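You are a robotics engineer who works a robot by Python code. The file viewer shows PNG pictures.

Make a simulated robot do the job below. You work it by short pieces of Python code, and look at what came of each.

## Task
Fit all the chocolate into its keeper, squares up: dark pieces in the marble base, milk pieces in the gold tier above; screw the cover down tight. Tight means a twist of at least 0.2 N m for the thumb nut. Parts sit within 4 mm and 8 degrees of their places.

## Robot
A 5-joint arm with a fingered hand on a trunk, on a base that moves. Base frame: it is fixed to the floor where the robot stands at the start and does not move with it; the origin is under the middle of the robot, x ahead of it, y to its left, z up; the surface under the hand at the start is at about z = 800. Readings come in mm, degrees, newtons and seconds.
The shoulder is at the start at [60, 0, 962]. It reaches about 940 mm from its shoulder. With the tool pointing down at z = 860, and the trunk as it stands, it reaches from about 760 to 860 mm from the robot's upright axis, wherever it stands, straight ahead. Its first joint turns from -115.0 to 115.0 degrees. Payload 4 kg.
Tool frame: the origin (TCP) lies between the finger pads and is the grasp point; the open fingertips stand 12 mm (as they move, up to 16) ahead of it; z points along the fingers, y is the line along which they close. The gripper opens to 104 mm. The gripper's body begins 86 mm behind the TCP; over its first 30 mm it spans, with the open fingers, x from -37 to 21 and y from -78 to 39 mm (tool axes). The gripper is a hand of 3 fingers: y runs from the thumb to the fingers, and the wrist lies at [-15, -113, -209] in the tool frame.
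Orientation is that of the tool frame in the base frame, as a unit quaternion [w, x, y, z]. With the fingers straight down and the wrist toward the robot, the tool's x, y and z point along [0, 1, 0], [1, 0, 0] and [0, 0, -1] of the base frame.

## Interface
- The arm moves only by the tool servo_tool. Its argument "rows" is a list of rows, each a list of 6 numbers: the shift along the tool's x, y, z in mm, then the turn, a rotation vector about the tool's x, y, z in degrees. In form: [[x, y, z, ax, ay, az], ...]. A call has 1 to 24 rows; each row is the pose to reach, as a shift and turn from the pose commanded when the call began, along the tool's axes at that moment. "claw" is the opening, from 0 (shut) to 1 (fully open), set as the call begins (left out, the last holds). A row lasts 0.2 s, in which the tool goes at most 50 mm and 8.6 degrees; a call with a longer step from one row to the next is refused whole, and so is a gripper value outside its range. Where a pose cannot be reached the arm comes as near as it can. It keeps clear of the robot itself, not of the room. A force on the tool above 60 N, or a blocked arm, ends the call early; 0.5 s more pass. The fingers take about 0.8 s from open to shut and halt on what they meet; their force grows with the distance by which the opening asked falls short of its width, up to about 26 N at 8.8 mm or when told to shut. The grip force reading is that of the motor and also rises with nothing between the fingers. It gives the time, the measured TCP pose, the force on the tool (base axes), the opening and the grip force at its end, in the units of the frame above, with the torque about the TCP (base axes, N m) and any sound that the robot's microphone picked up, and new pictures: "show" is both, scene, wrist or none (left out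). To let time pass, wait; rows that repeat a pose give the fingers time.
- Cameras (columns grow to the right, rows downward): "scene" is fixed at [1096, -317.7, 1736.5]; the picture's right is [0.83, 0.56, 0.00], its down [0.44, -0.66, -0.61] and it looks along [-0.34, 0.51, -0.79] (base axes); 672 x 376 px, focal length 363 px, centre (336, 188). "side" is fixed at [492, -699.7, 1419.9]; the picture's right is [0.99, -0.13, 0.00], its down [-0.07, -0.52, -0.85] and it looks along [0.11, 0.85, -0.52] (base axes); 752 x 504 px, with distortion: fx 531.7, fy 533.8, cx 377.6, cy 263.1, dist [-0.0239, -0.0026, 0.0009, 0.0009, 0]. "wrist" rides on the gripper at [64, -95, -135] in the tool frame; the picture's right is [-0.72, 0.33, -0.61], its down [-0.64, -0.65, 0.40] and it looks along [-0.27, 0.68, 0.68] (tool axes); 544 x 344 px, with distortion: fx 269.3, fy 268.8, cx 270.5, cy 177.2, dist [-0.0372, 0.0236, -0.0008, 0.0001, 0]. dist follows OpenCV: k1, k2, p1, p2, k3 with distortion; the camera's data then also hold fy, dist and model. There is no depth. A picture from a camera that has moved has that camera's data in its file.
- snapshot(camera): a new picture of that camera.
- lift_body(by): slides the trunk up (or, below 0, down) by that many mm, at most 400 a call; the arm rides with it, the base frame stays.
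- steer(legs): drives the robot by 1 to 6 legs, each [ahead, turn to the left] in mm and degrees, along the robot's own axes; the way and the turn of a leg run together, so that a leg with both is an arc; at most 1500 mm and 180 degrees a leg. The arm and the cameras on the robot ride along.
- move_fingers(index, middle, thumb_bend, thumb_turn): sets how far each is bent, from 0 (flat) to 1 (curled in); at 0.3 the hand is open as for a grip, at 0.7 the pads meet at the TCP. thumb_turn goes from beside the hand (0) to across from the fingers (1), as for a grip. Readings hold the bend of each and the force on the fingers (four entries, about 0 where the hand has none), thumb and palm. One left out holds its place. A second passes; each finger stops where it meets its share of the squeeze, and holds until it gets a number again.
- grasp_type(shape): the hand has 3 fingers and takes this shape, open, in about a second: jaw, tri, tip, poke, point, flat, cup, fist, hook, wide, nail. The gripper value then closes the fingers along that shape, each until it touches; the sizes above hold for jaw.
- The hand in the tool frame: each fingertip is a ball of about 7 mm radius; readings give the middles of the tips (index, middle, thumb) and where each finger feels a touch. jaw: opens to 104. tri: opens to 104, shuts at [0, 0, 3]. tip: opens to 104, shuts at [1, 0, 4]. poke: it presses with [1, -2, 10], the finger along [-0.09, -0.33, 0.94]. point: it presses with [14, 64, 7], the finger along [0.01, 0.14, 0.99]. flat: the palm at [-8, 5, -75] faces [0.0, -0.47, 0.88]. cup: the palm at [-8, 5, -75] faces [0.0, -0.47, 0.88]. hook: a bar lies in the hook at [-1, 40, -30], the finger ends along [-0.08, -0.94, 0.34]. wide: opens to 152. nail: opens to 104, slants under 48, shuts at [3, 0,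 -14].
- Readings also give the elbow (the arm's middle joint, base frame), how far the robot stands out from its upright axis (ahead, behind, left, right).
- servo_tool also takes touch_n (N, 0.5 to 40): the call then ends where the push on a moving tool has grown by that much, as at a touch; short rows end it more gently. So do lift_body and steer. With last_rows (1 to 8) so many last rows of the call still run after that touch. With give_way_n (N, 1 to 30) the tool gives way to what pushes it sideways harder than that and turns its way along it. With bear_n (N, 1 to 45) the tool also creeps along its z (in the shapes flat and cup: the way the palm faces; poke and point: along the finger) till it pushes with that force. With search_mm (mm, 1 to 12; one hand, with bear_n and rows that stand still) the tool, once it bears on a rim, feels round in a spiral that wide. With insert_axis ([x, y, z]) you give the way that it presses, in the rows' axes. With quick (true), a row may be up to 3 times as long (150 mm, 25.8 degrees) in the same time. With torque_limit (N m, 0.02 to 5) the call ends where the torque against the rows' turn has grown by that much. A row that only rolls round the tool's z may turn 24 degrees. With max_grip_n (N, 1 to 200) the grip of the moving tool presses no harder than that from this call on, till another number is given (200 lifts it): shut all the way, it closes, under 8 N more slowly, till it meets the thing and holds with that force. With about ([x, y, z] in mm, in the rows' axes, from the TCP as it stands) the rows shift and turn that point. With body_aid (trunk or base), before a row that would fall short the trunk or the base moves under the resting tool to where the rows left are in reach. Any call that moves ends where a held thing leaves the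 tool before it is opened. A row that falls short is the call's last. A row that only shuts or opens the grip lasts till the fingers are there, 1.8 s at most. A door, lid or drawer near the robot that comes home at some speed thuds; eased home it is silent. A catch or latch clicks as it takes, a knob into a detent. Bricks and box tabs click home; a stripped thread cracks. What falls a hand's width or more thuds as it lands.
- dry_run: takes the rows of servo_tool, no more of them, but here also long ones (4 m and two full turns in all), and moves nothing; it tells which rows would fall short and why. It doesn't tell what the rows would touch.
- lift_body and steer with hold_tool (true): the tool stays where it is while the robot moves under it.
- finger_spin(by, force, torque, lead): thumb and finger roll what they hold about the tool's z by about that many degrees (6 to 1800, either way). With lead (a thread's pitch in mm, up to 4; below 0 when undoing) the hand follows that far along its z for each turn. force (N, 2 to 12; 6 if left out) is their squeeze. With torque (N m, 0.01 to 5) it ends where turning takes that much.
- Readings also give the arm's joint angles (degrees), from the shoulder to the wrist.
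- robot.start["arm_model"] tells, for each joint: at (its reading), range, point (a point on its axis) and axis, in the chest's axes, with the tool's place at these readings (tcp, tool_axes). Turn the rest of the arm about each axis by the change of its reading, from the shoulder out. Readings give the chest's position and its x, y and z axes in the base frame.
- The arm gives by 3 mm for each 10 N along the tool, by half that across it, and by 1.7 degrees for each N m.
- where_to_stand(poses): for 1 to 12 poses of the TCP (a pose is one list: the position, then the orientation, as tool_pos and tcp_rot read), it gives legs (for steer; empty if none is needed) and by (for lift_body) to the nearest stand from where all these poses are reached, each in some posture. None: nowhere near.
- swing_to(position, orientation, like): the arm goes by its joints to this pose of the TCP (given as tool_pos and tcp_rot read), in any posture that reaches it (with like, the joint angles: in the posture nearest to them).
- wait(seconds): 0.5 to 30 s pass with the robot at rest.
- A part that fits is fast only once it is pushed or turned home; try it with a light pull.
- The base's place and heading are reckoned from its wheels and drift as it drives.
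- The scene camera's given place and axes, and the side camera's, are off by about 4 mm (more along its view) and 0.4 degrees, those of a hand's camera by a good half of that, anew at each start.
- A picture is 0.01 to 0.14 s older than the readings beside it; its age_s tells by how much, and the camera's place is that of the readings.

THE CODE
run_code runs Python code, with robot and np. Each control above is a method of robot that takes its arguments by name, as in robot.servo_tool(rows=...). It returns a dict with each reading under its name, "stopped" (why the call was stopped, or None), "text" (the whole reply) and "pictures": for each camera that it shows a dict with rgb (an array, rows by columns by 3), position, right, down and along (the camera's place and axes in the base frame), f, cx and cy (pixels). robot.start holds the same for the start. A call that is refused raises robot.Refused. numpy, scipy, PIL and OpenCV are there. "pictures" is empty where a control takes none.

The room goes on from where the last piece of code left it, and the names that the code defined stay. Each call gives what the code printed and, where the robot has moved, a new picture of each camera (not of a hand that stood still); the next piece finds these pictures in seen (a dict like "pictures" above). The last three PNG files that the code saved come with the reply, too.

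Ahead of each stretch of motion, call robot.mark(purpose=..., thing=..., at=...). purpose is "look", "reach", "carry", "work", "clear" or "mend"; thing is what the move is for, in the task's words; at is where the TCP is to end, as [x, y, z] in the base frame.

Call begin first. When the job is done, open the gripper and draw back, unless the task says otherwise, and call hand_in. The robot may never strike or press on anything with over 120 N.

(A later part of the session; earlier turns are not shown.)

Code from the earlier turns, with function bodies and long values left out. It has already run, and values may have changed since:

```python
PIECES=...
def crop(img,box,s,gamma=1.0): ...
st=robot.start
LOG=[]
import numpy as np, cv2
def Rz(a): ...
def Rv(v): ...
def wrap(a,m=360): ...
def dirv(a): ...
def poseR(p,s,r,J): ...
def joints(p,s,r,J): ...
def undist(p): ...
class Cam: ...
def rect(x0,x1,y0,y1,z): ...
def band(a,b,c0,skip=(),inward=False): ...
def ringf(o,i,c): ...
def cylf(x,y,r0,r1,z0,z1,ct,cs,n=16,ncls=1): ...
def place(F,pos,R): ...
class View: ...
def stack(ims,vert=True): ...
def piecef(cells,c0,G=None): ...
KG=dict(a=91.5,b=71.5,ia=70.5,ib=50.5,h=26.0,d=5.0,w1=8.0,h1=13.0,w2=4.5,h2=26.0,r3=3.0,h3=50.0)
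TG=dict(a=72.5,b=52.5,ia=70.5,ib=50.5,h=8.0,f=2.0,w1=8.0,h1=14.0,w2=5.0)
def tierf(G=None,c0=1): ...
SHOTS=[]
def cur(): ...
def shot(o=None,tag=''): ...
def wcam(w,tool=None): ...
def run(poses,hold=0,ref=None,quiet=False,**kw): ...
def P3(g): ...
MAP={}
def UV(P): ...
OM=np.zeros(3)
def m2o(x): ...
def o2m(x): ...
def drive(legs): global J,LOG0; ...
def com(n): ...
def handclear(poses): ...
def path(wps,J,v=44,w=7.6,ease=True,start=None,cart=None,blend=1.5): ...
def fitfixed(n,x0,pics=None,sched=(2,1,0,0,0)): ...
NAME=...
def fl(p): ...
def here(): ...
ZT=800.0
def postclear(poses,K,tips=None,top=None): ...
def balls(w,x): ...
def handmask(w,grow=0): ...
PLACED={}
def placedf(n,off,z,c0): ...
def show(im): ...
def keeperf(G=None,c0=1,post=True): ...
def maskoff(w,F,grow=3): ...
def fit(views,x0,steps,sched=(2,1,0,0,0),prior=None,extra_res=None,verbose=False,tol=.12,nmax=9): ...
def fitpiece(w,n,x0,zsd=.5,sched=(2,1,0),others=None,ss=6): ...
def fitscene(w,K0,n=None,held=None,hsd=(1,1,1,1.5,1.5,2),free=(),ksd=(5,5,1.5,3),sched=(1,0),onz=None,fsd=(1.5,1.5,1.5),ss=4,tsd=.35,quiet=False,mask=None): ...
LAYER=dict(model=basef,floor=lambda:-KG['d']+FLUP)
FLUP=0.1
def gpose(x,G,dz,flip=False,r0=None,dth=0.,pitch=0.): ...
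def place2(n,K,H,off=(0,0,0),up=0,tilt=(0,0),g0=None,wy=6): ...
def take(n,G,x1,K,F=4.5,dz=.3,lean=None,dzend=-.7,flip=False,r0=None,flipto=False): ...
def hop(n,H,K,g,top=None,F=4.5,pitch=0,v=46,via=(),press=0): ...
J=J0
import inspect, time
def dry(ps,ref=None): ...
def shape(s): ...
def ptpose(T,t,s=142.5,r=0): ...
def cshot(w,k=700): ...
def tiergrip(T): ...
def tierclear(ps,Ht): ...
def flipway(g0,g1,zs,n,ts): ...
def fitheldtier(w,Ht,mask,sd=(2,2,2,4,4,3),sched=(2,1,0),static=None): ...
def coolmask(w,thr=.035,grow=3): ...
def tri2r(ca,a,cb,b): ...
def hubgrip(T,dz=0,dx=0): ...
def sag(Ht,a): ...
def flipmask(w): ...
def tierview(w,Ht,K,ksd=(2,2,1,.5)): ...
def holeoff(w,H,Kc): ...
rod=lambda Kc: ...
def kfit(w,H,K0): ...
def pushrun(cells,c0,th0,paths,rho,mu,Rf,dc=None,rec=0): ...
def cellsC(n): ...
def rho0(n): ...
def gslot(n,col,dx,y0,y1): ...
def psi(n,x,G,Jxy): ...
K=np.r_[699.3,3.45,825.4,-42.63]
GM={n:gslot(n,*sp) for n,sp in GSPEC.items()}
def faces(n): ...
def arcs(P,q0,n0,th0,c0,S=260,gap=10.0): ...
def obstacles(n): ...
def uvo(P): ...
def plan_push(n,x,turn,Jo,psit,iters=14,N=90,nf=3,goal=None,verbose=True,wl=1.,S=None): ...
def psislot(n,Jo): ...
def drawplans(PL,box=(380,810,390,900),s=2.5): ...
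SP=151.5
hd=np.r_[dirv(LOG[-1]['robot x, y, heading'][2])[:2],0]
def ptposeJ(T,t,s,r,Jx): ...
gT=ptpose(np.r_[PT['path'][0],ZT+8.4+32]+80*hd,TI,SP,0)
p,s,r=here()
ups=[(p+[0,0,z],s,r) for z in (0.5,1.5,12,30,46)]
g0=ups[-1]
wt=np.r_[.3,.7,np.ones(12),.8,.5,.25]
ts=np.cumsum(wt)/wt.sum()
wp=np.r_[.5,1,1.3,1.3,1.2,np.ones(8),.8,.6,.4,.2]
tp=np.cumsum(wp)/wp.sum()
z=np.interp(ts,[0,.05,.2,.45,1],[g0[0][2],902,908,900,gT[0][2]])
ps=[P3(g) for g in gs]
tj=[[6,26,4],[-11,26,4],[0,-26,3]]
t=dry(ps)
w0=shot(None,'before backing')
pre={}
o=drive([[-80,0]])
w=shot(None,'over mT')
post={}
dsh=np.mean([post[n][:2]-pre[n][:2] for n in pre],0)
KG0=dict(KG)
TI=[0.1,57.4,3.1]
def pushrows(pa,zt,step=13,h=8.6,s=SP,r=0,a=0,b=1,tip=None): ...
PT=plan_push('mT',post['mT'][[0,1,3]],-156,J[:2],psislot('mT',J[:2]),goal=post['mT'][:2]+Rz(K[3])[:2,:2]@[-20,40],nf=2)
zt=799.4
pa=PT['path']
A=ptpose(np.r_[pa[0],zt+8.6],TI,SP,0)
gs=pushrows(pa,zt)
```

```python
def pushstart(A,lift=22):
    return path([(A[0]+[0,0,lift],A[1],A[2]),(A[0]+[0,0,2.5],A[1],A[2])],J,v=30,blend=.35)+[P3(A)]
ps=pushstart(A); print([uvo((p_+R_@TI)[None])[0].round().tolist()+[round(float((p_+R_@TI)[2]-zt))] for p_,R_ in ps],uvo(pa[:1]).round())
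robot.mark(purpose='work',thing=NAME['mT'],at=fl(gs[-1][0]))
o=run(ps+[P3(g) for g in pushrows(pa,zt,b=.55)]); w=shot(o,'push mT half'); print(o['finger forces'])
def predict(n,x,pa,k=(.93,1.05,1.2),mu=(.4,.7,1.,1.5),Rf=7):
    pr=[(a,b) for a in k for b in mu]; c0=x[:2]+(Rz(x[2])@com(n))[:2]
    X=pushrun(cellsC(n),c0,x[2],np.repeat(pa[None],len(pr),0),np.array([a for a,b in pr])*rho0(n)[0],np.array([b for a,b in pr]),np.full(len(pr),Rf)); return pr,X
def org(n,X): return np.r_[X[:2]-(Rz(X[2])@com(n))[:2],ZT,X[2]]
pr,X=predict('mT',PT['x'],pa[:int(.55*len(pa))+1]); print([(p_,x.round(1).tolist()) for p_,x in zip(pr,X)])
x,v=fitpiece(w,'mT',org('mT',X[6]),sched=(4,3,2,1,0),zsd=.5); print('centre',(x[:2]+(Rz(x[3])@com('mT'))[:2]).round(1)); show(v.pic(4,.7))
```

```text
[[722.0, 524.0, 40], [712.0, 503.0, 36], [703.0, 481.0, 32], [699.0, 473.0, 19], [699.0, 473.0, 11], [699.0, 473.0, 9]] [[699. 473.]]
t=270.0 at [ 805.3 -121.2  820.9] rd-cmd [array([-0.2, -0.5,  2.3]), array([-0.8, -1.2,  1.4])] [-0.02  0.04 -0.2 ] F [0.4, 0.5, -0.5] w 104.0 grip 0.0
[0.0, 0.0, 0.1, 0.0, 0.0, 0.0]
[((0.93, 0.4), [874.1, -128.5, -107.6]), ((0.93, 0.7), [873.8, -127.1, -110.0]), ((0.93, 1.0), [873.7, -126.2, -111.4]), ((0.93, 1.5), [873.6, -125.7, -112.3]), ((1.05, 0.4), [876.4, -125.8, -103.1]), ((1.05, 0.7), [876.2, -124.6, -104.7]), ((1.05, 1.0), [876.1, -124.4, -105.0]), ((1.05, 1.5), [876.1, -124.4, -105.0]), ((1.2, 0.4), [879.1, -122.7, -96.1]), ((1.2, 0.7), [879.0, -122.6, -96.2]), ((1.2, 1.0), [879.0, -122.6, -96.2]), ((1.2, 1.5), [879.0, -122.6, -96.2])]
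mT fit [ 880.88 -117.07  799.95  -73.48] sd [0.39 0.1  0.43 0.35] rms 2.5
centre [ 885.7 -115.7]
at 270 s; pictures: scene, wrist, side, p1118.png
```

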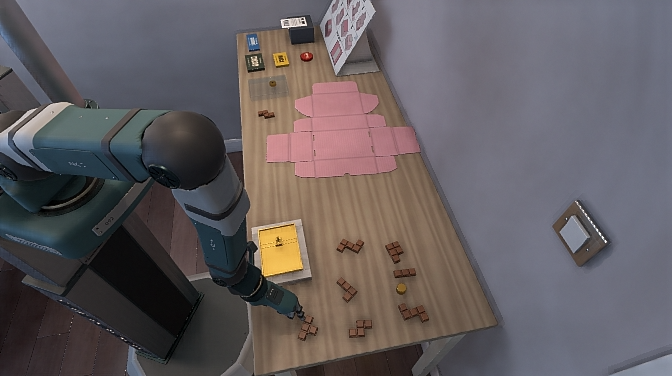

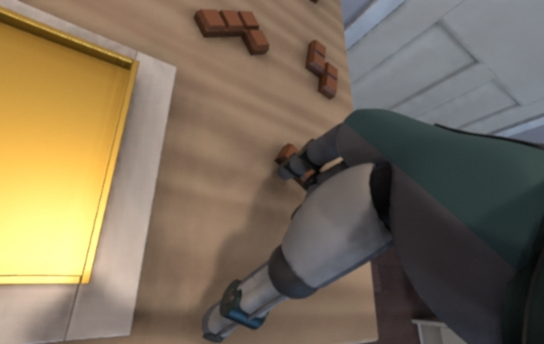

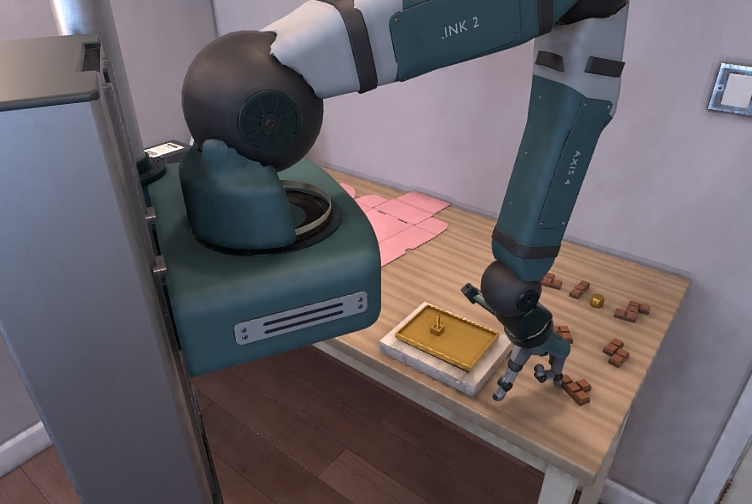

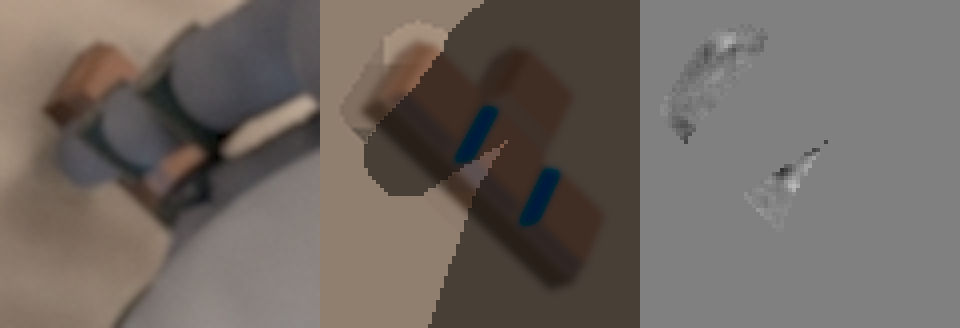

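```python
pics={c:robot.snapshot(camera=c)['pictures'][c] for c in('scene','side')}
out=fitfixed('mT',o2m(x[[0,1,3]]),pics=pics); print([m2o(a).round(1) for a in out])
outS=fitfixed('mS',MAP['mS'],pics=pics); print('S offsets',[(a-MAP['mS']).round(1) for a in outS])
p,R=cur(); tipw=p+R@np.array(TI); print('finger',tipw.round(1),'in piece frame',(Rz(-x[3])@(tipw-x[:3])).round(1))
show(stack([crop(pics['side']['rgb'],(515,345,605,415),10,.7),crop(pics['scene']['rgb'],(275,295,335,350),12,.7)],vert=False))
```

```text
mT scene [ 880.5 -124.2  -75. ] 6.4
mT side [ 879.5 -125.   -75.2] 5.7
[array([ 882. , -114.5,  -73.5]), array([ 881. , -115.3,  -73.7])]
mS scene [984.4 -69.8  36. ] 5.2
mS side [983.3 -70.5  35.6] 4.6
S offsets [array([2.2, 2. , 0.3]), array([ 1.2,  1.3, -0.1])]
finger [ 858.9 -104.1  809.3] in piece frame [-18.7 -17.4   9.3]
at 270 s; pictures: p1119.png
```

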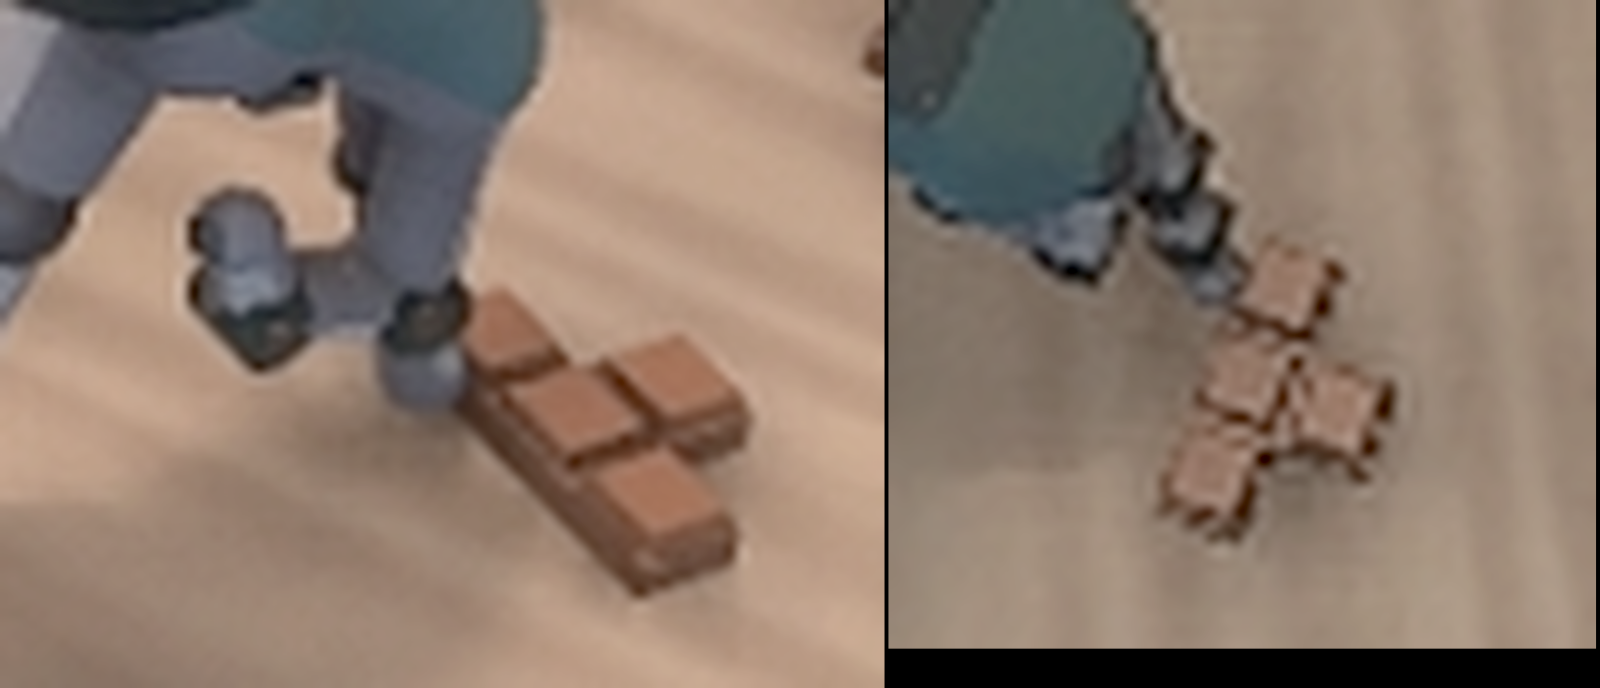

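```python
pr,X=predict('mT',PT['x'],pa[:int(.55*len(pa))+1],k=(1.4,1.6,1.8,2.0),mu=(.5,1.),Rf=7.5); print([(p_,x_.round(1).tolist()) for p_,x_ in zip(pr,X)])
xT=np.r_[880.5,-116.6,-73.6]; MAP['mT']=o2m(xT); a=psi('mT',xT,GM['mT'],J[:2])[0]; print('turn left',wrap(psislot('mT',J[:2])-a))
PM=dict(rho=(1.05,1.35,1.7),mu=(.6,1.0,1.5))
PT2=plan_push('mT',xT,wrap(psislot('mT',J[:2])-a),J[:2],psislot('mT',J[:2]),goal=xT[:2]+Rz(K[3])[:2,:2]@[-40,0],nf=3)
show(drawplans({'mT':PT2},box=(560,810,380,620),s=3))
```

```text
[((1.4, 0.5), [882.6, -119.2, -86.2]), ((1.4, 1.0), [882.6, -119.2, -86.2]), ((1.6, 0.5), [885.2, -116.3, -76.6]), ((1.6, 1.0), [885.2, -116.2, -76.6]), ((1.8, 0.5), [887.2, -113.4, -68.3]), ((1.8, 1.0), [887.2, -113.3, -68.3]), ((2.0, 0.5), [888.7, -110.7, -61.3]), ((2.0, 1.0), [888.6, -110.6, -61.3])]
turn left -96.07053042566275
mT face [-20. -15.] cost 2.16 err [ 9  0 -9  3 -1 -4 15 13 12] clear 21 P [ 6.5 27.7 -1.8 -1.7 -0.1 91. ] end uv [733. 562.]
mT face [20.  5.] cost 1.90 err [ 10  -1 -13  -3  -4  -5  12  12  12] clear 45 P [ 7.3 11.3 -1.5 -1.3 -0.7 88.1] end uv [681. 514.]
mT face [-10.  15.] cost 2.85 err [13  2 -8  0 -3 -5 19 16 18] clear 16 P [ 7.4 16.  -1.7 -0.9 -0.7 96.4] end uv [738. 505.]
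at 270 s; pictures: p1120.png
```

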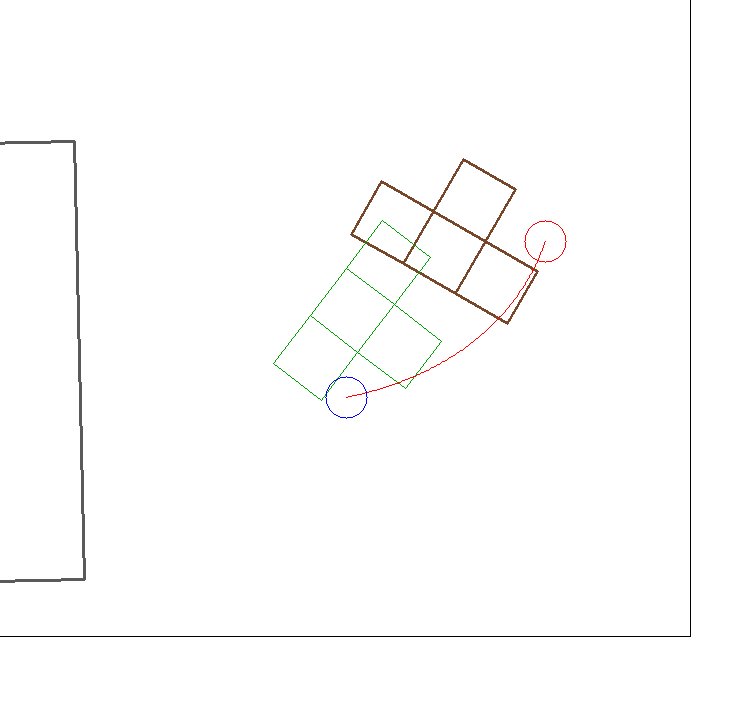

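```python
def redness(w):
    u=undist(w).astype(np.float32); return (u[...,0]-u[...,1])/(u.sum(2)+20)
def findmilk(w,n,cands,zt=799.6):
    """best silhouette match among the candidates, then a local search"""
    cam=wcam(w); S=np.clip((cv2.GaussianBlur(redness(w),(0,0),1.2)-.125)/.04,-1,1)*handmask(w,1); C=np.array(PIECES[n]['cells'])*20.; g=np.linspace(-9,9,7)
    P=np.array([[c[0]+a,c[1]+b,z] for c in C for a in g for b in g for z in (2,8)])
    def sc(x):
        q=cam.uv(P@Rz(x[2]).T+[x[0],x[1],zt])[:,:2].astype(np.float32); return cv2.remap(S.astype(np.float32),q[:,:1],q[:,1:2],cv2.INTER_LINEAR,borderValue=0).mean()
    best=[]; cm=com(n)
    for x in cands:
        c=np.r_[x[:2]+(Rz(x[-1])@cm)[:2],x[-1]]; f=lambda c:sc(np.r_[c[:2]-(Rz(c[2])@cm)[:2],c[2]]); b=f(c)
        for st_ in (6,3,1.5,.7):
            for it in range(12):
                T=[c+d*st_*s_ for d in np.diag([1,1,2.]) for s_ in(1,-1)]; v=[f(t) for t in T]
                if max(v)<=b: break
                b=max(v); c=T[int(np.argmax(v))]
        best.append((b,np.r_[c[:2]-(Rz(c[2])@cm)[:2],zt,c[2]]))
    b,x=max(best,key=lambda t:t[0]); print('silhouette %.2f'%b,x.round(1)); return fitpiece(w,n,x,sched=(1.5,1,0),zsd=.6)
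def push(n,P,zt,pre=(),extra=11,hover=30,lift=22,step=14):
    pa=P['path']; A=ptpose(np.r_[pa[0],zt+8.6],TI,SP,0); gs=pushrows(pa,zt,step=step)
    ps0=path(list(pre)+[(A[0]+[0,0,lift],A[1],A[2]),(A[0]+[0,0,2.5],A[1],A[2])],J,v=32,blend=.35)+[P3(A)]
    Xm=P['X'][len(P['X'])//2]; x=org(n,Xm); g,wd,ph=gpose(x,GM[n],hover); away=np.r_[pa[-1]-Xm[:2],0]; away/=np.linalg.norm(away)
    E=(gs[-1][0]+away*2+[0,0,12],SP,0); ps1=[P3(E)]+path([(E[0]+[0,0,14],SP-2,0),g],J,v=34,start=P3(E),blend=.6)
    ps=ps0+[P3(q) for q in gs]+ps1[:1]; hc=handclear(ps+ps1); print(len(ps0),len(gs),len(ps1),'rows; clear',hc,'post',postclear(ps+ps1,K,top=20)[0]); assert hc[0]>4
    t=dry(ps[len(ps0)-1:]); assert t.startswith('every row'),t
    robot.mark(purpose='work',thing=NAME[n],at=fl(gs[-1][0])); o=run(ps,claw=1.0); assert not o['stopped']
    robot.mark(purpose='reach',thing=NAME[n],at=fl(g[0]-[0,0,hover])); o=run(ps1[1:],ref=ps1[0],claw=(wd+extra)/104)
    w=shot(o,'over '+n); x1,v=findmilk(w,n,[org(n,X) for X in P['X']],zt); MAP[n]=o2m(x1[[0,1,3]])
    print('centre',(x1[:2]+(Rz(x1[3])@com(n))[:2]).round(1),'yaw %.1f'%x1[3],'predicted',P['X'][1::3].round(1).tolist(),'twist left %.1f'%wrap(psislot(n,J[:2])-psi(n,x1[[0,1,3]],GM[n],J[:2])[0]))
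    return w,x1,v
p,s,r=here(); back=-np.r_[dirv(17)[:2],0]
w,x1,v=push('mT',PT2,799.4,pre=[(p+back*2+[0,0,20],s,r)]); show(v.pic(4,.7))
```

```text
6 8 6 rows; clear (15.3, 'pose', 5, 'part', 9) post 69.0
t=273.5 at [ 768.  -145.8  831.2] rd-cmd [array([ 0.5, -0.4, -1.5]), array([ 0.3, -1.3,  0. ])] [-0.03 -0.18  0.1 ] F [0.1, 0.0, -0.7] w 104.0 grip 0.0
t=274.9 at [ 845.8 -114.2  841.5] rd-cmd [array([ 0.5, -0.2, -1.2]), array([ 0.1, -1.9, -0.5])] [-0.13  0.    0.09] F [-0.4, -0.6, 0.0] w 62.0 grip 0.1
silhouette 0.79 [ 844.  -104.5  799.4 -156.9]
mT fit [ 842.7  -104.43  800.22 -157.51] sd [0.1  0.03 0.18 0.06] rms 1.7
centre [ 844.6 -109.1] yaw -157.5 predicted [[862.5, -117.4, -170.3], [845.7, -114.1, -171.3], [836.8, -110.1, -154.7]] twist left -9.5
at 275 s; pictures: scene, wrist, side, p1121.png
```

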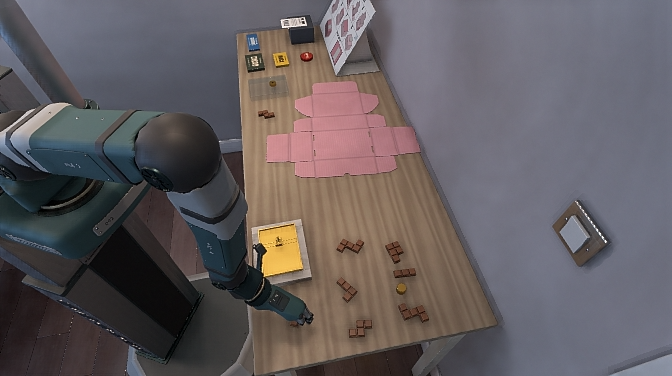

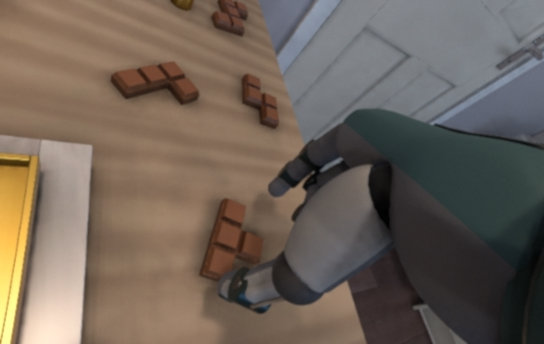

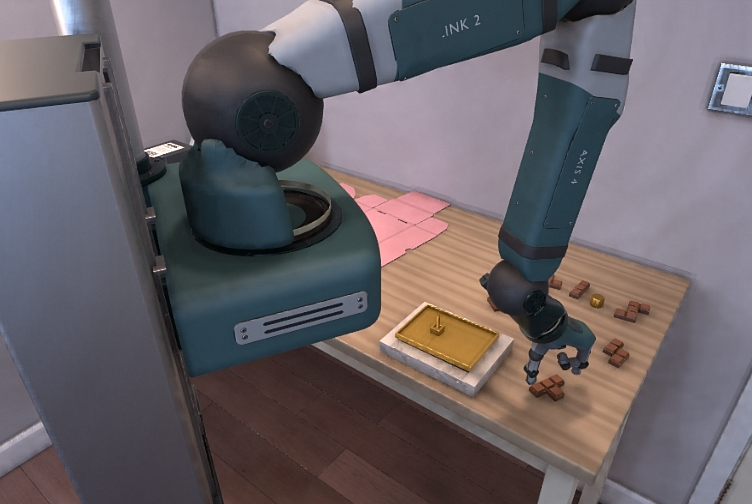

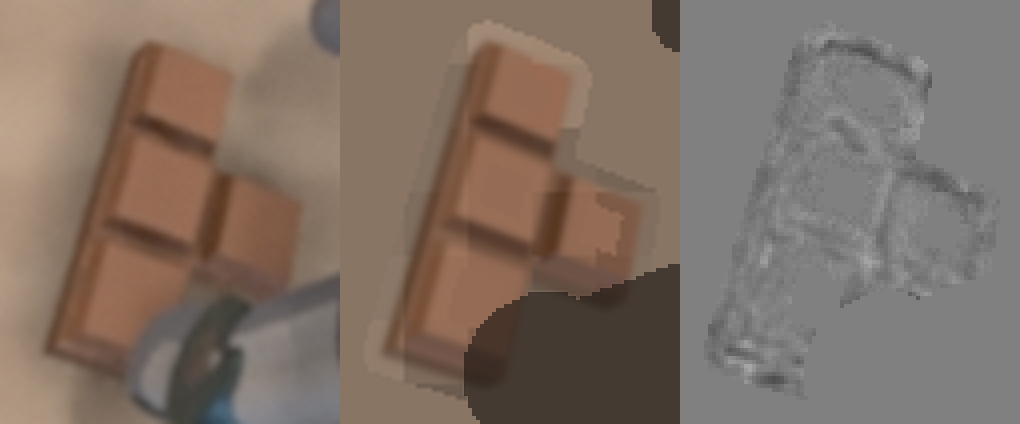

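```python
print(st['fingertips'],LOG[-1]['bend'],w['tips'])
ZB=12-6.8   # tier underside over the keeper's rim
def tierf2(G=None,c0=1,rod=True):
    G=G or TG; ch=G.get('ch',.7); a,b,ia,ib,h,f=[G[k] for k in('a','b','ia','ib','h','f')]; Rr=lambda a,b,z:rect(-a,a,-b,b,z)
    F=ringf(Rr(a-ch,b-ch,h),Rr(ia+ch,ib+ch,h),c0)+band(Rr(a,b,0),Rr(a,b,h-ch),c0+1)+band(Rr(ia,ib,f),Rr(ia,ib,h-ch),c0+5,inward=True)+[(Rr(ia,ib,f),c0+9)]
    F+=band(Rr(a,b,h-ch),Rr(a-ch,b-ch,h),c0+110)+band(Rr(ia,ib,h-ch),Rr(ia+ch,ib+ch,h),c0+115,inward=True)
    w1,w2,h1=G['w1'],G['w2'],G['h1']; Hh=lambda w,z:rect(-20-w,-20+w,-w,w,z)
    F+=ringf(Hh(w1,h1),Hh(w2,h1),c0+10)+band(Hh(w1,f),Hh(w1,h1),c0+11)+[(Hh(w2,h1-.7),c0+15)]
    if rod: F+=cylf(-20,0,2.65,2.65,h1-.7,KG['h3']-12,c0+20,c0+21,12,6)
    return F
def milkf(offs):
    F=[(v+[0,0,ZB],k) for v,k in tierf2()]
    for n,o in offs.items(): F+=placedf(n,o,ZB+TG['f']+FLUP,30)
    return F
DARK=dict(PLACED); PLACED.clear(); LAYER.update(model=milkf,floor=lambda:ZB+TG['f'])
sp=[s for s in SHOTS if s.get('tag')=='tier placed'][0]; sh=[s for s in SHOTS if s.get('tag')=='push mT half'][0]
Kt=np.r_[697.2,2.2,825.4,-42.8]
o1=fitscene(sp,Kt,ksd=(3,3,1,2),sched=(1.5,1,0),mask=flipmask(sp)); o2=fitscene(cshot(sp),Kt,ksd=(3,3,1,2),sched=(1.5,1,0),mask=flipmask(sp))
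o3=fitscene(sh,K,ksd=(3,3,1,2),sched=(1.5,1,0),mask=handmask(sh)); o4=fitscene(cshot(sh),K,ksd=(3,3,1,2),sched=(1.5,1,0),mask=handmask(sh)); print(K)
show(stack([o1[3].pic(2,.8),o2[3].pic(2,.8)])); show(stack([o3[3].pic(2,.8),o4[3].pic(2,.8)],vert=False))
```

```text
[[-0.4, 36.2, 5.2], [-9.2, -4.5, -48.1], [0.1, -36.3, 3.2]] [0.47, 0.94, 0.45, 1.0] [[ -0.4  36.2   5.2]
 [ -9.2  -4.5 -48.1]
 [  0.1 -36.3   3.2]]
pocket [697.13   1.15 826.22 -42.08] lean [-0.25  0.22] rms 4.2
pocket [696.94   2.11 826.91 -42.02] lean [-0.16 -0.38] rms 4.0
pocket [699.54   3.53 823.76 -42.27] lean [ 0.41 -0.23] rms 5.5
pocket [699.12   2.79 824.69 -42.14] lean [ 0.08 -0.71] rms 3.9
[699.35928503   4.67467273 825.4        -42.63      ]
at 275 s; pictures: p1122.png, p1123.png
```

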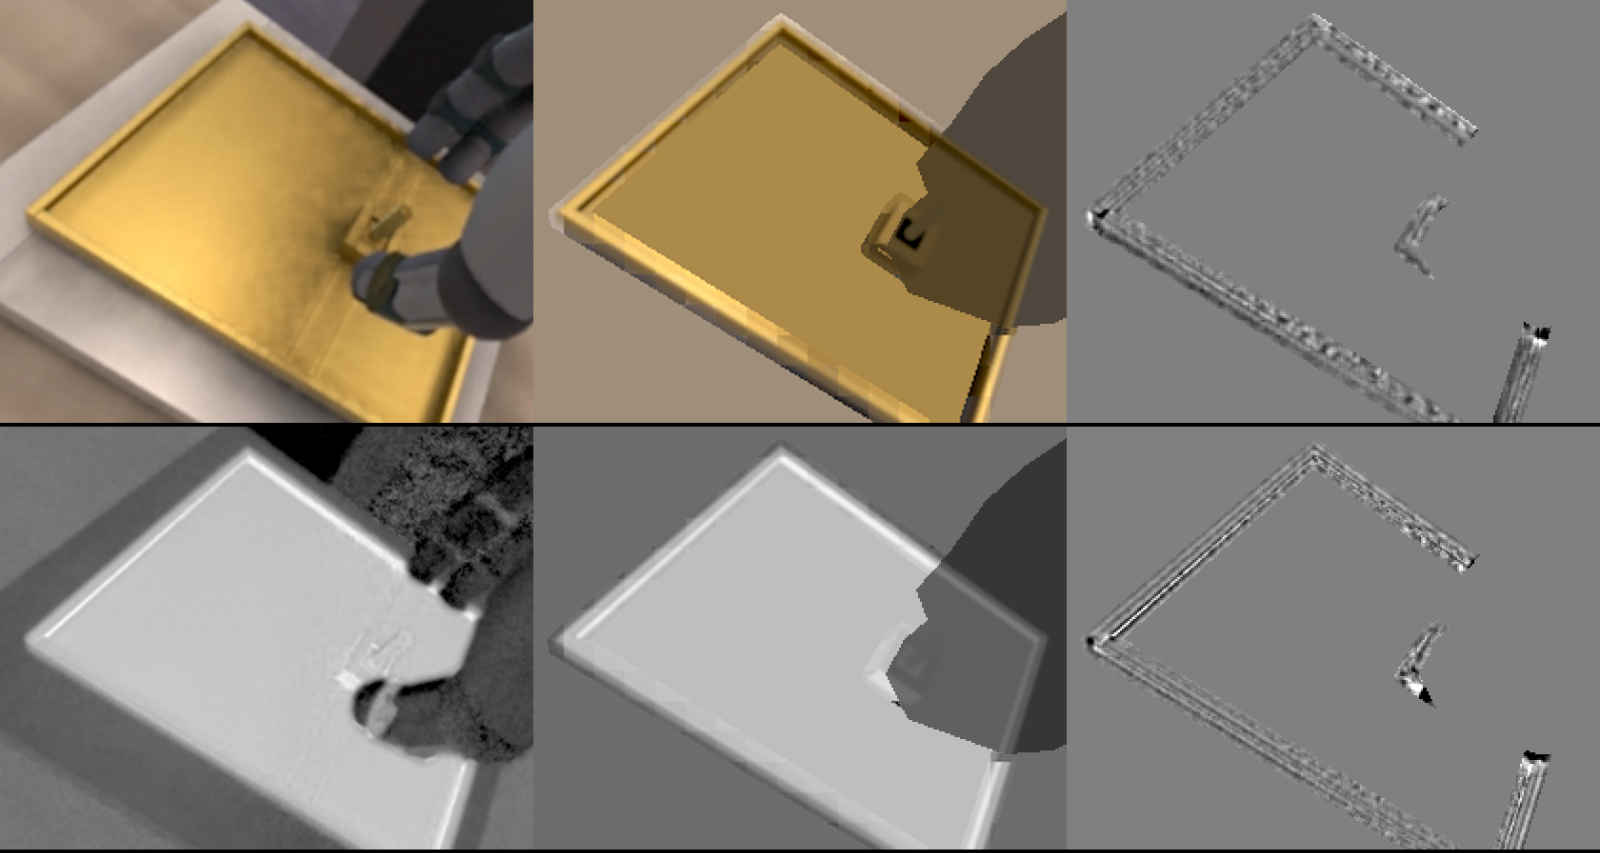

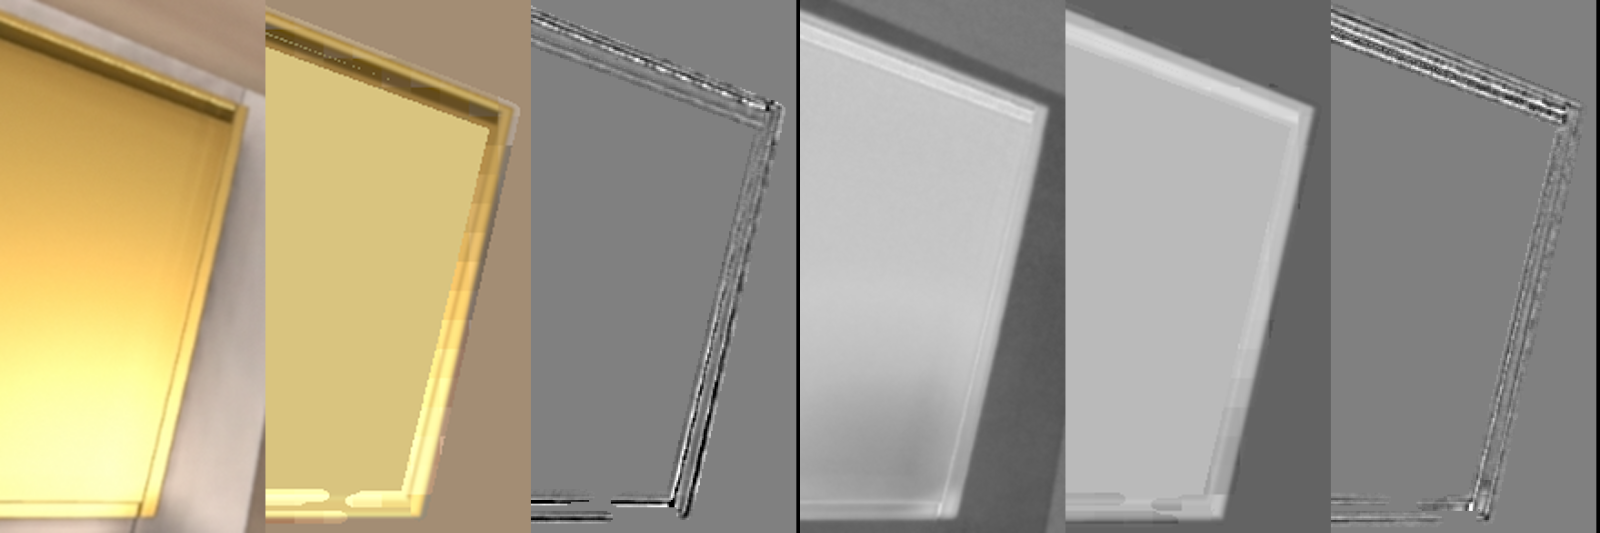

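```python
views=[(sp,np.r_[698.0,1.5,825.4,-42.9],flipmask(sp)),(sh,K.copy(),handmask(sh)),(w,K.copy(),handmask(w))]
def satmask(w_): 
    s=(undist(w_)[...,:2].min(2)>245).astype(np.uint8); return ~(cv2.dilate(s,np.ones((7,7)))>0)
KF=keeperf(KG0,c0=140,post=False)
dk=[]
for n_,o_ in DARK.items(): dk+=placedf(n_,o_,-KG['d']+FLUP,170)
tk=('a','b','ia','ib','h','f','ch','w1','h1'); TG['ch']=.7
def scene3(x,i,w_):
    p_,R_=w_['tool']; q=x[6*i:6*i+6]; Q=Rv([q[4],q[5],0]); c0=wcam(w_); cam=Cam(w_,p_+Q@(c0.pos-p_),c0.R@Q.T); t=x[6*len(views):]
    G=dict(TG,**dict(zip(tk,t[4:]))); Tf=place(tierf2(G),[t[0],t[1],ZB+t[2]],Rz(t[3]))
    return cam,place(KF+dk+Tf,q[:3],Rz(q[3]))
X0=np.r_[np.ravel([np.r_[k,0,0] for _,k,_ in views]),0,0,0,.6,[TG[k] for k in tk]]; nv=len(views)
vs=[View(lambda x,i=i,w_=w_:scene3(x,i,w_),X0,m&satmask(w_),sig=.9,ss=4,near=3,margin=8) for i,(w_,_,m) in enumerate(views)]
t0=time.time(); Xc,sd=fit(vs,X0,[.3,.3,.4,.2,.3,.3]*nv+[.3,.3,.4,.2]+[.3]*len(tk),sched=(1.2,1,0),prior=(X0,[3,3,.6,1,.4,.4]*nv+[.6,.6,1,2]+[1,1,1,1,1,1.5,.2,.5,1]),nmax=6); print(time.time()-t0)
print(Xc[:6*nv].reshape(nv,6).round(2),Xc[6*nv:6*nv+4].round(2),dict(zip(tk,Xc[6*nv+4:].round(2).tolist())),sd[6*nv:].round(2),[round(float(v.rms),1) for v in vs])
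show(vs[0].pic(2,.8)); show(vs[1].pic(2,.8))
```

```text
131.12549090385437
[[698.44   0.84 825.91 -42.82  -0.24  -0.59]
 [699.85   3.13 829.07 -43.2    2.14  -1.25]
 [699.72   5.72 826.31 -44.95   0.26   0.16]] [-0.91 -0.29 -2.85  0.58] {'a': 74.09, 'b': 55.23, 'ia': 71.52, 'ib': 52.42, 'h': 9.72, 'f': 2.89, 'ch': 0.41, 'w1': 9.27, 'h1': 16.09} [0.03 0.03 0.06 0.02 0.03 0.03 0.03 0.03 0.05 0.06 0.02 0.1  0.38] [4.1, 3.5, 6.9]
at 275 s; pictures: p1124.png, p1125.png
```

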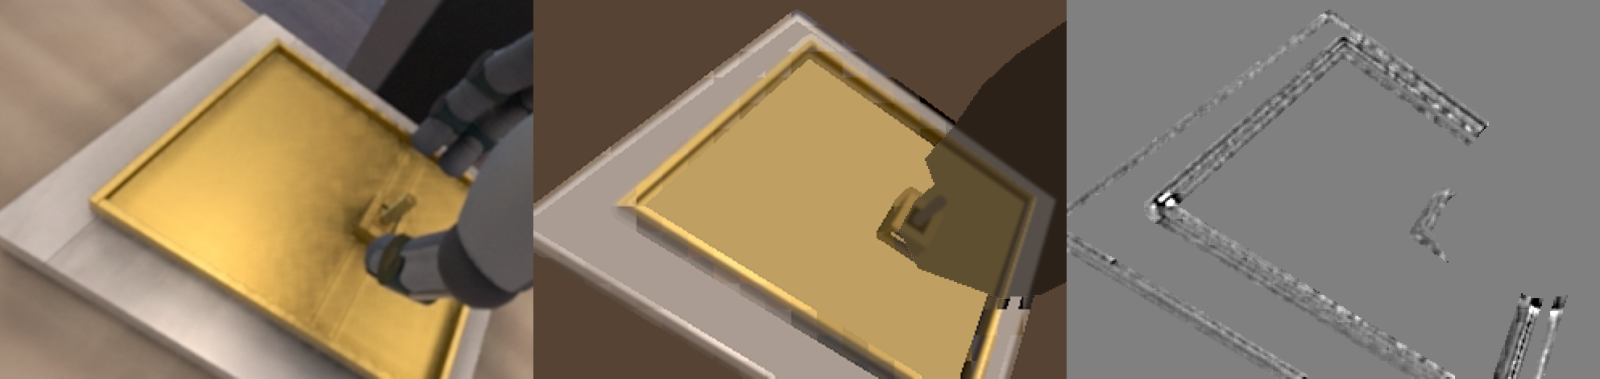

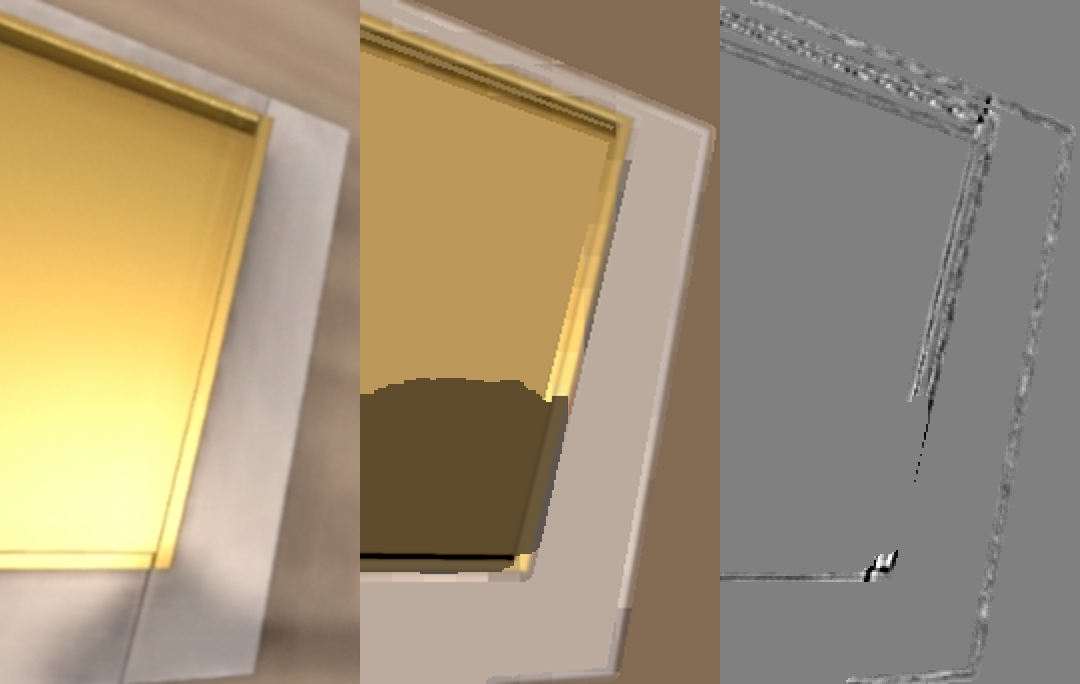

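```python
TG.pop('ch'); TG.update(f=2.6)
g,wd,ph=gpose(x1,GM['mT'],0.3); print(wd,GM['mT'],ph); print(LOG[-1]['text'][:700]); print([(o['time_s'],o['width']) for o in LOG if 55<o['width']<90 and o['finger_force']<1.2])
```

```text
59.2 ((36.4, 4.0), (-35.6, 4.0)) -3.1005882385134744
time_s: 274.9
tool_pos: [846.1, -113.8, 840.8]
tcp_rot: [-0.038, 0.65, 0.758, 0.031]
force: [-0.4, -0.6, 0.0]
torque: [0.0, 0.02, 0.02]
width: 62.0
finger_force: 0.1
shape: tip
bend: [0.47, 0.94, 0.45, 1.0]
finger forces: [0.0, 0.0, 0.0, 0.0, 0.0, 0.0]
fingertips: [[-0.4, 36.2, 5.2], [-9.2, -4.5, -48.1], [0.1, -36.3, 3.2]]
joint angles: [2.2, 67.3, 0.0, 122.9, 0.0, -47.5, 9.3]
elbow: [760.8, -158.9, 1405.3]
joints allow a turn about the tool's z of: [0.0, 0.0]
trunk travel left (down, up): [-820.0, 170.0]
robot x, y, heading: [395.6, -272.9, 18.4]
stands out: [534.0, 286.0, 326.0, 326.0]
chest position: [393.3, -268.4, 1306.0]
chest axes: [[0.9492, 0.3148, 0.0], [-0.3148, 0.9492, 0.0], [0.0,
[(5.9, 72.4), (7.0, 72.4), (9.7, 73.3), (11.2, 69.9), (12.6, 69.9), (127.1, 73.2), (128.2, 73.2), (136.6, 69.7), (137.1, 69.7), (147.9, 63.8), (149.1, 64.1), (150.3, 64.5), (172.1, 72.2), (173.1, 71.9), (173.8, 59.5), (181.3, 64.8), (183.1, 71.2), (184.1, 71.2), (193.7, 62.4), (196.4, 63.8), (198.0, 63.8), (198.7, 63.8), (274.9, 62.0)]
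at 275 s; pictures: none, as the robot has not moved
```

```python
def down(n,G,x,dz=-.3,flip=False,r0=None,over=17,v=16,extra=12.5):
    g,wd,ph=gpose(x,G,dz,flip,r0); p,s,r=here(); U=lambda h:(g[0]+[0,0,h],g[1],g[2])
    far=np.linalg.norm((p-g[0])[:2])>2.5 and p[2]-g[0][2]>over
    ps=path(([U(over+2)] if far else [])+[U(3)],J,v=v,ease=False,blend=.3)+[P3(U(.8)),P3(g)]
    o=run(ps,**({'claw':(wd+extra)/104} if st['width']<wd+8 or st['width']>wd+16 else {})); w=shot(o,'around '+n)
    x2,v2=fitpiece(w,n,x,sched=(1,0)); print('tilt %.1f'%ph,'balls on piece',balls(w,x2),'want',G)
    return w,x2,v2
K=np.r_[699.3,3.6,825.3,-42.2]
robot.mark(purpose='reach',thing=NAME['mT'],at=fl(g[0]))
w,x4,v,H=take('mT',GM['mT'],x1,K,F=3.5); show(v.pic(4,.7))
```

```text
t=276.4 at [ 844.2 -107.6  812.1] rd-cmd [array([-0.1,  1.4, -0.9]), array([ 0.1,  0.6, -0.6])] [ 0.07 -0.07  0.04] F [0.1, 0.3, -0.4] w 72.3 grip 0.0
mT fit [ 842.64 -104.58  799.97 -157.23] sd [0.16 0.05 0.2  0.11] rms 1.4
tilt -3.1 balls on piece [array([43.7,  2.6,  9.3]), array([-42.7,   3.5,   8.2])] want ((36.4, 4.0), (-35.6, 4.0))
shift [-0.1  1.   0. ]
t=277.9 at [ 844.2 -107.4  812. ] rd-cmd [array([ 0. ,  1.1, -0.3]), array([0.1, 0.2, 0. ])] [ 0.03 -0.03  0.01] F [0.2, 0.2, 0.3] w 57.5 grip 3.4
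['mean force: [-0.19, 0.09, -0.23]', 'touch: [[-0.2, 31.1, 3.6], -, [0.4, -28.3, 4.7]]']
mT fit [ 843.63 -104.04  799.95 -157.28] sd [0.11 0.04 0.13 0.12] rms 1.4
balls on piece [array([36.2,  3.3,  8.5]), array([-35.6,   4. ,   8.2])] [2.4, 0.1, 0.1, 0.1, 2.2, 0.1]
lean 3.3 twist -9.0
t=278.7 at [ 845.5 -107.9  811.4] rd-cmd [array([ 0.6, -0.7,  0.9]), array([ 1.6, -0.2,  1.9])] [-0.02 -0.04  0.05] F [-0.7, -0.4, 2.5] w 57.8 grip 3.8
['touch: [[0.3, 31.5, 5.0], -, [0.2, -30.0, 4.4]]']
mT fit [ 845.67 -104.46  799.43 -166.2 ] sd [0.12 0.04 0.16 0.07] rms 1.4
[array([36.4,  2.6,  8.5]), array([-35.4,   3.8,   8.1])] [2.7, 0.0, 0.0, 0.0, 2.6, 0.0]
at 279 s; pictures: scene, wrist, side, p1126.png
```

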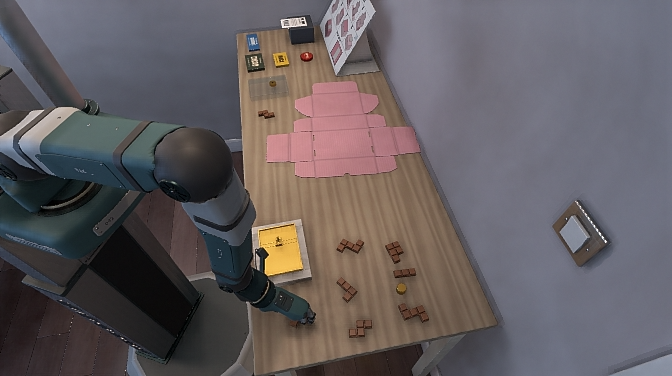

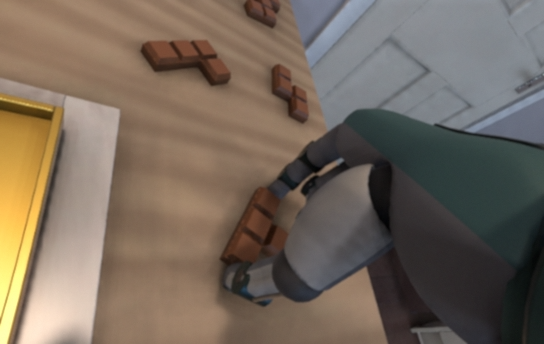

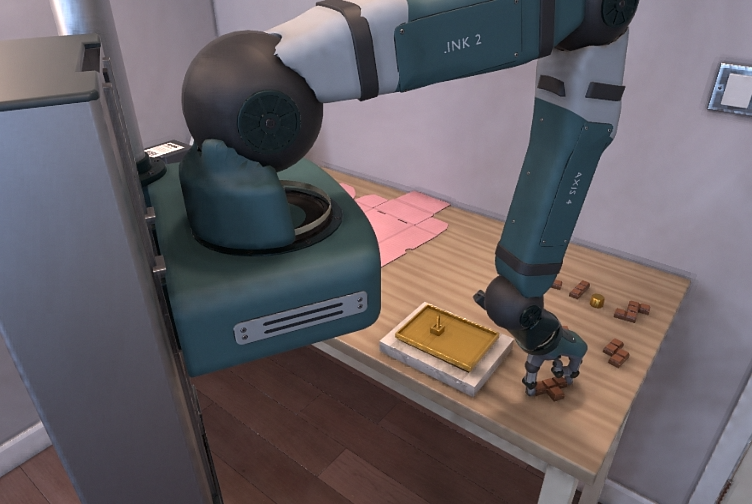

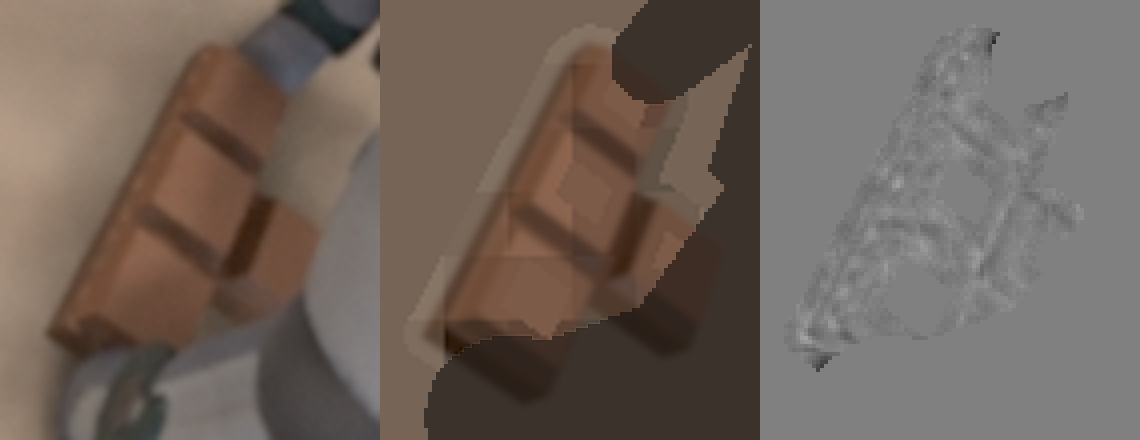

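```python
def tierK(G=None): return [(v+[0,0,ZB],k) for v,k in tierf(G)]+cylf(-20,0,2.65,2.65,ZB+TG['h1']-.5,KG['h3']-KG['d'],21,22,12,6)
def milkf(offs):
    F=tierK()
    for n,o in offs.items(): F+=placedf(n,o,ZB+TG['f']+FLUP,30)
    return F
LAYER['model']=milkf
def heldW(w,n,H):
    p,R=w['tool']; return place(piecef(PIECES[n]['cells'],1),p+R@H[0],R@H[1])
def placedW(K,names=None): 
    F=[]
    for n,o in PLACED.items():
        if names is None or n in names: F+=placedf(n,o,ZB+TG['f']+FLUP,30)
    return place(F,K[:3],Rz(K[3]))
def tierpose(w,K,n=None,H=None,ksd=(3,3,.6,2),sched=(2,1,0)):
    F=placedW(K)+(heldW(w,n,H) if n else []); m=handmask(w,1.5)&(maskoff(w,F,5) if F else True)&satmask(w)
    cam=wcam(cshot(w)); T=tierK(); fn=lambda x:(cam,place(T,x[:3],Rz(x[3])))
    v=View(fn,K,m,sig=.9,ss=4,near=4,margin=12,hp=8); x,sd=fit([v],K,[.3,.3,.4,.3],sched=sched,prior=(K,ksd)); print('tier',x.round(2),'moved (u,v)',(Rz(-K[3])@(x[:3]-K[:3])).round(2),'rms %.1f'%v.rms); return x,v
def fitmilk(w,K,n=None,H=None,free=(),hsd=(1.5,1.5,1.5,3,4,2),sched=(2,1,0),**kw):
    F=placedW(K)+(heldW(w,n,H) if n else []); m=handmask(w,.5)&~maskoff(w,F,5)
    return fitscene(w,K,n,H,hsd=hsd,free=free,ksd=(.002,.002,.002,.002),tsd=.002,sched=sched,mask=m,**kw)
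g,e=place2('mT',K,H,off=(1.2,-1.2,0),up=16,tilt=(0,0)); print(g,e)
o=hop('mT',H,K,g,top=864,F=3.5,via=[(40,62),(-42,62)]); w=shot(o,'over slot mT')
K1,vt=tierpose(w,K,'mT',H); _,H1,_,v=fitmilk(w,K1,'mT',H); show(stack([vt.pic(2,.8),v.pic(2,.7)]))
```

```text
(array([670.11934028,  54.1010109 , 861.11931147]), np.float64(142.68086187475942), np.float64(5.368319730368981)) [ 0. -0. -0.]
10 rows; under (3.9, 9.0) post (4.2, 9.0) (10.1, 'pose', 7, 'part', 1)
t=281.2 at [670.2  54.2 861.5] rd-cmd [array([ 0.1, -0.7,  0.8]), array([0.2, 1. , 0.3])] [ 0.06 -0.01 -0.08] F [0.4, -0.7, -0.2] w 57.5 grip 3.3
['touch: [[-1.0, 31.8, 4.2], -, [-0.1, -28.7, 4.6]]']
tier [699.35   2.21 825.23 -42.26] moved (u,v) [ 0.97 -1.   -0.07] rms 4.1
pocket [699.35   2.21 825.23 -42.26] lean [-0. -0.] rms 1.6
 held moved [-0.96 -0.45 -1.84 -5.55  0.78 -0.13] sd [0.17 0.08 0.21 0.27 0.19 0.07]
 off slot (du,dv,dyaw,up,tilt u,v) [-0.25  0.88 -0.14 14.64  0.83  5.58] balls [[37.2, 2.1, 10.6], [-34.6, 3.2, 9.4]]
at 281 s; pictures: scene, wrist, side, p1127.png
```

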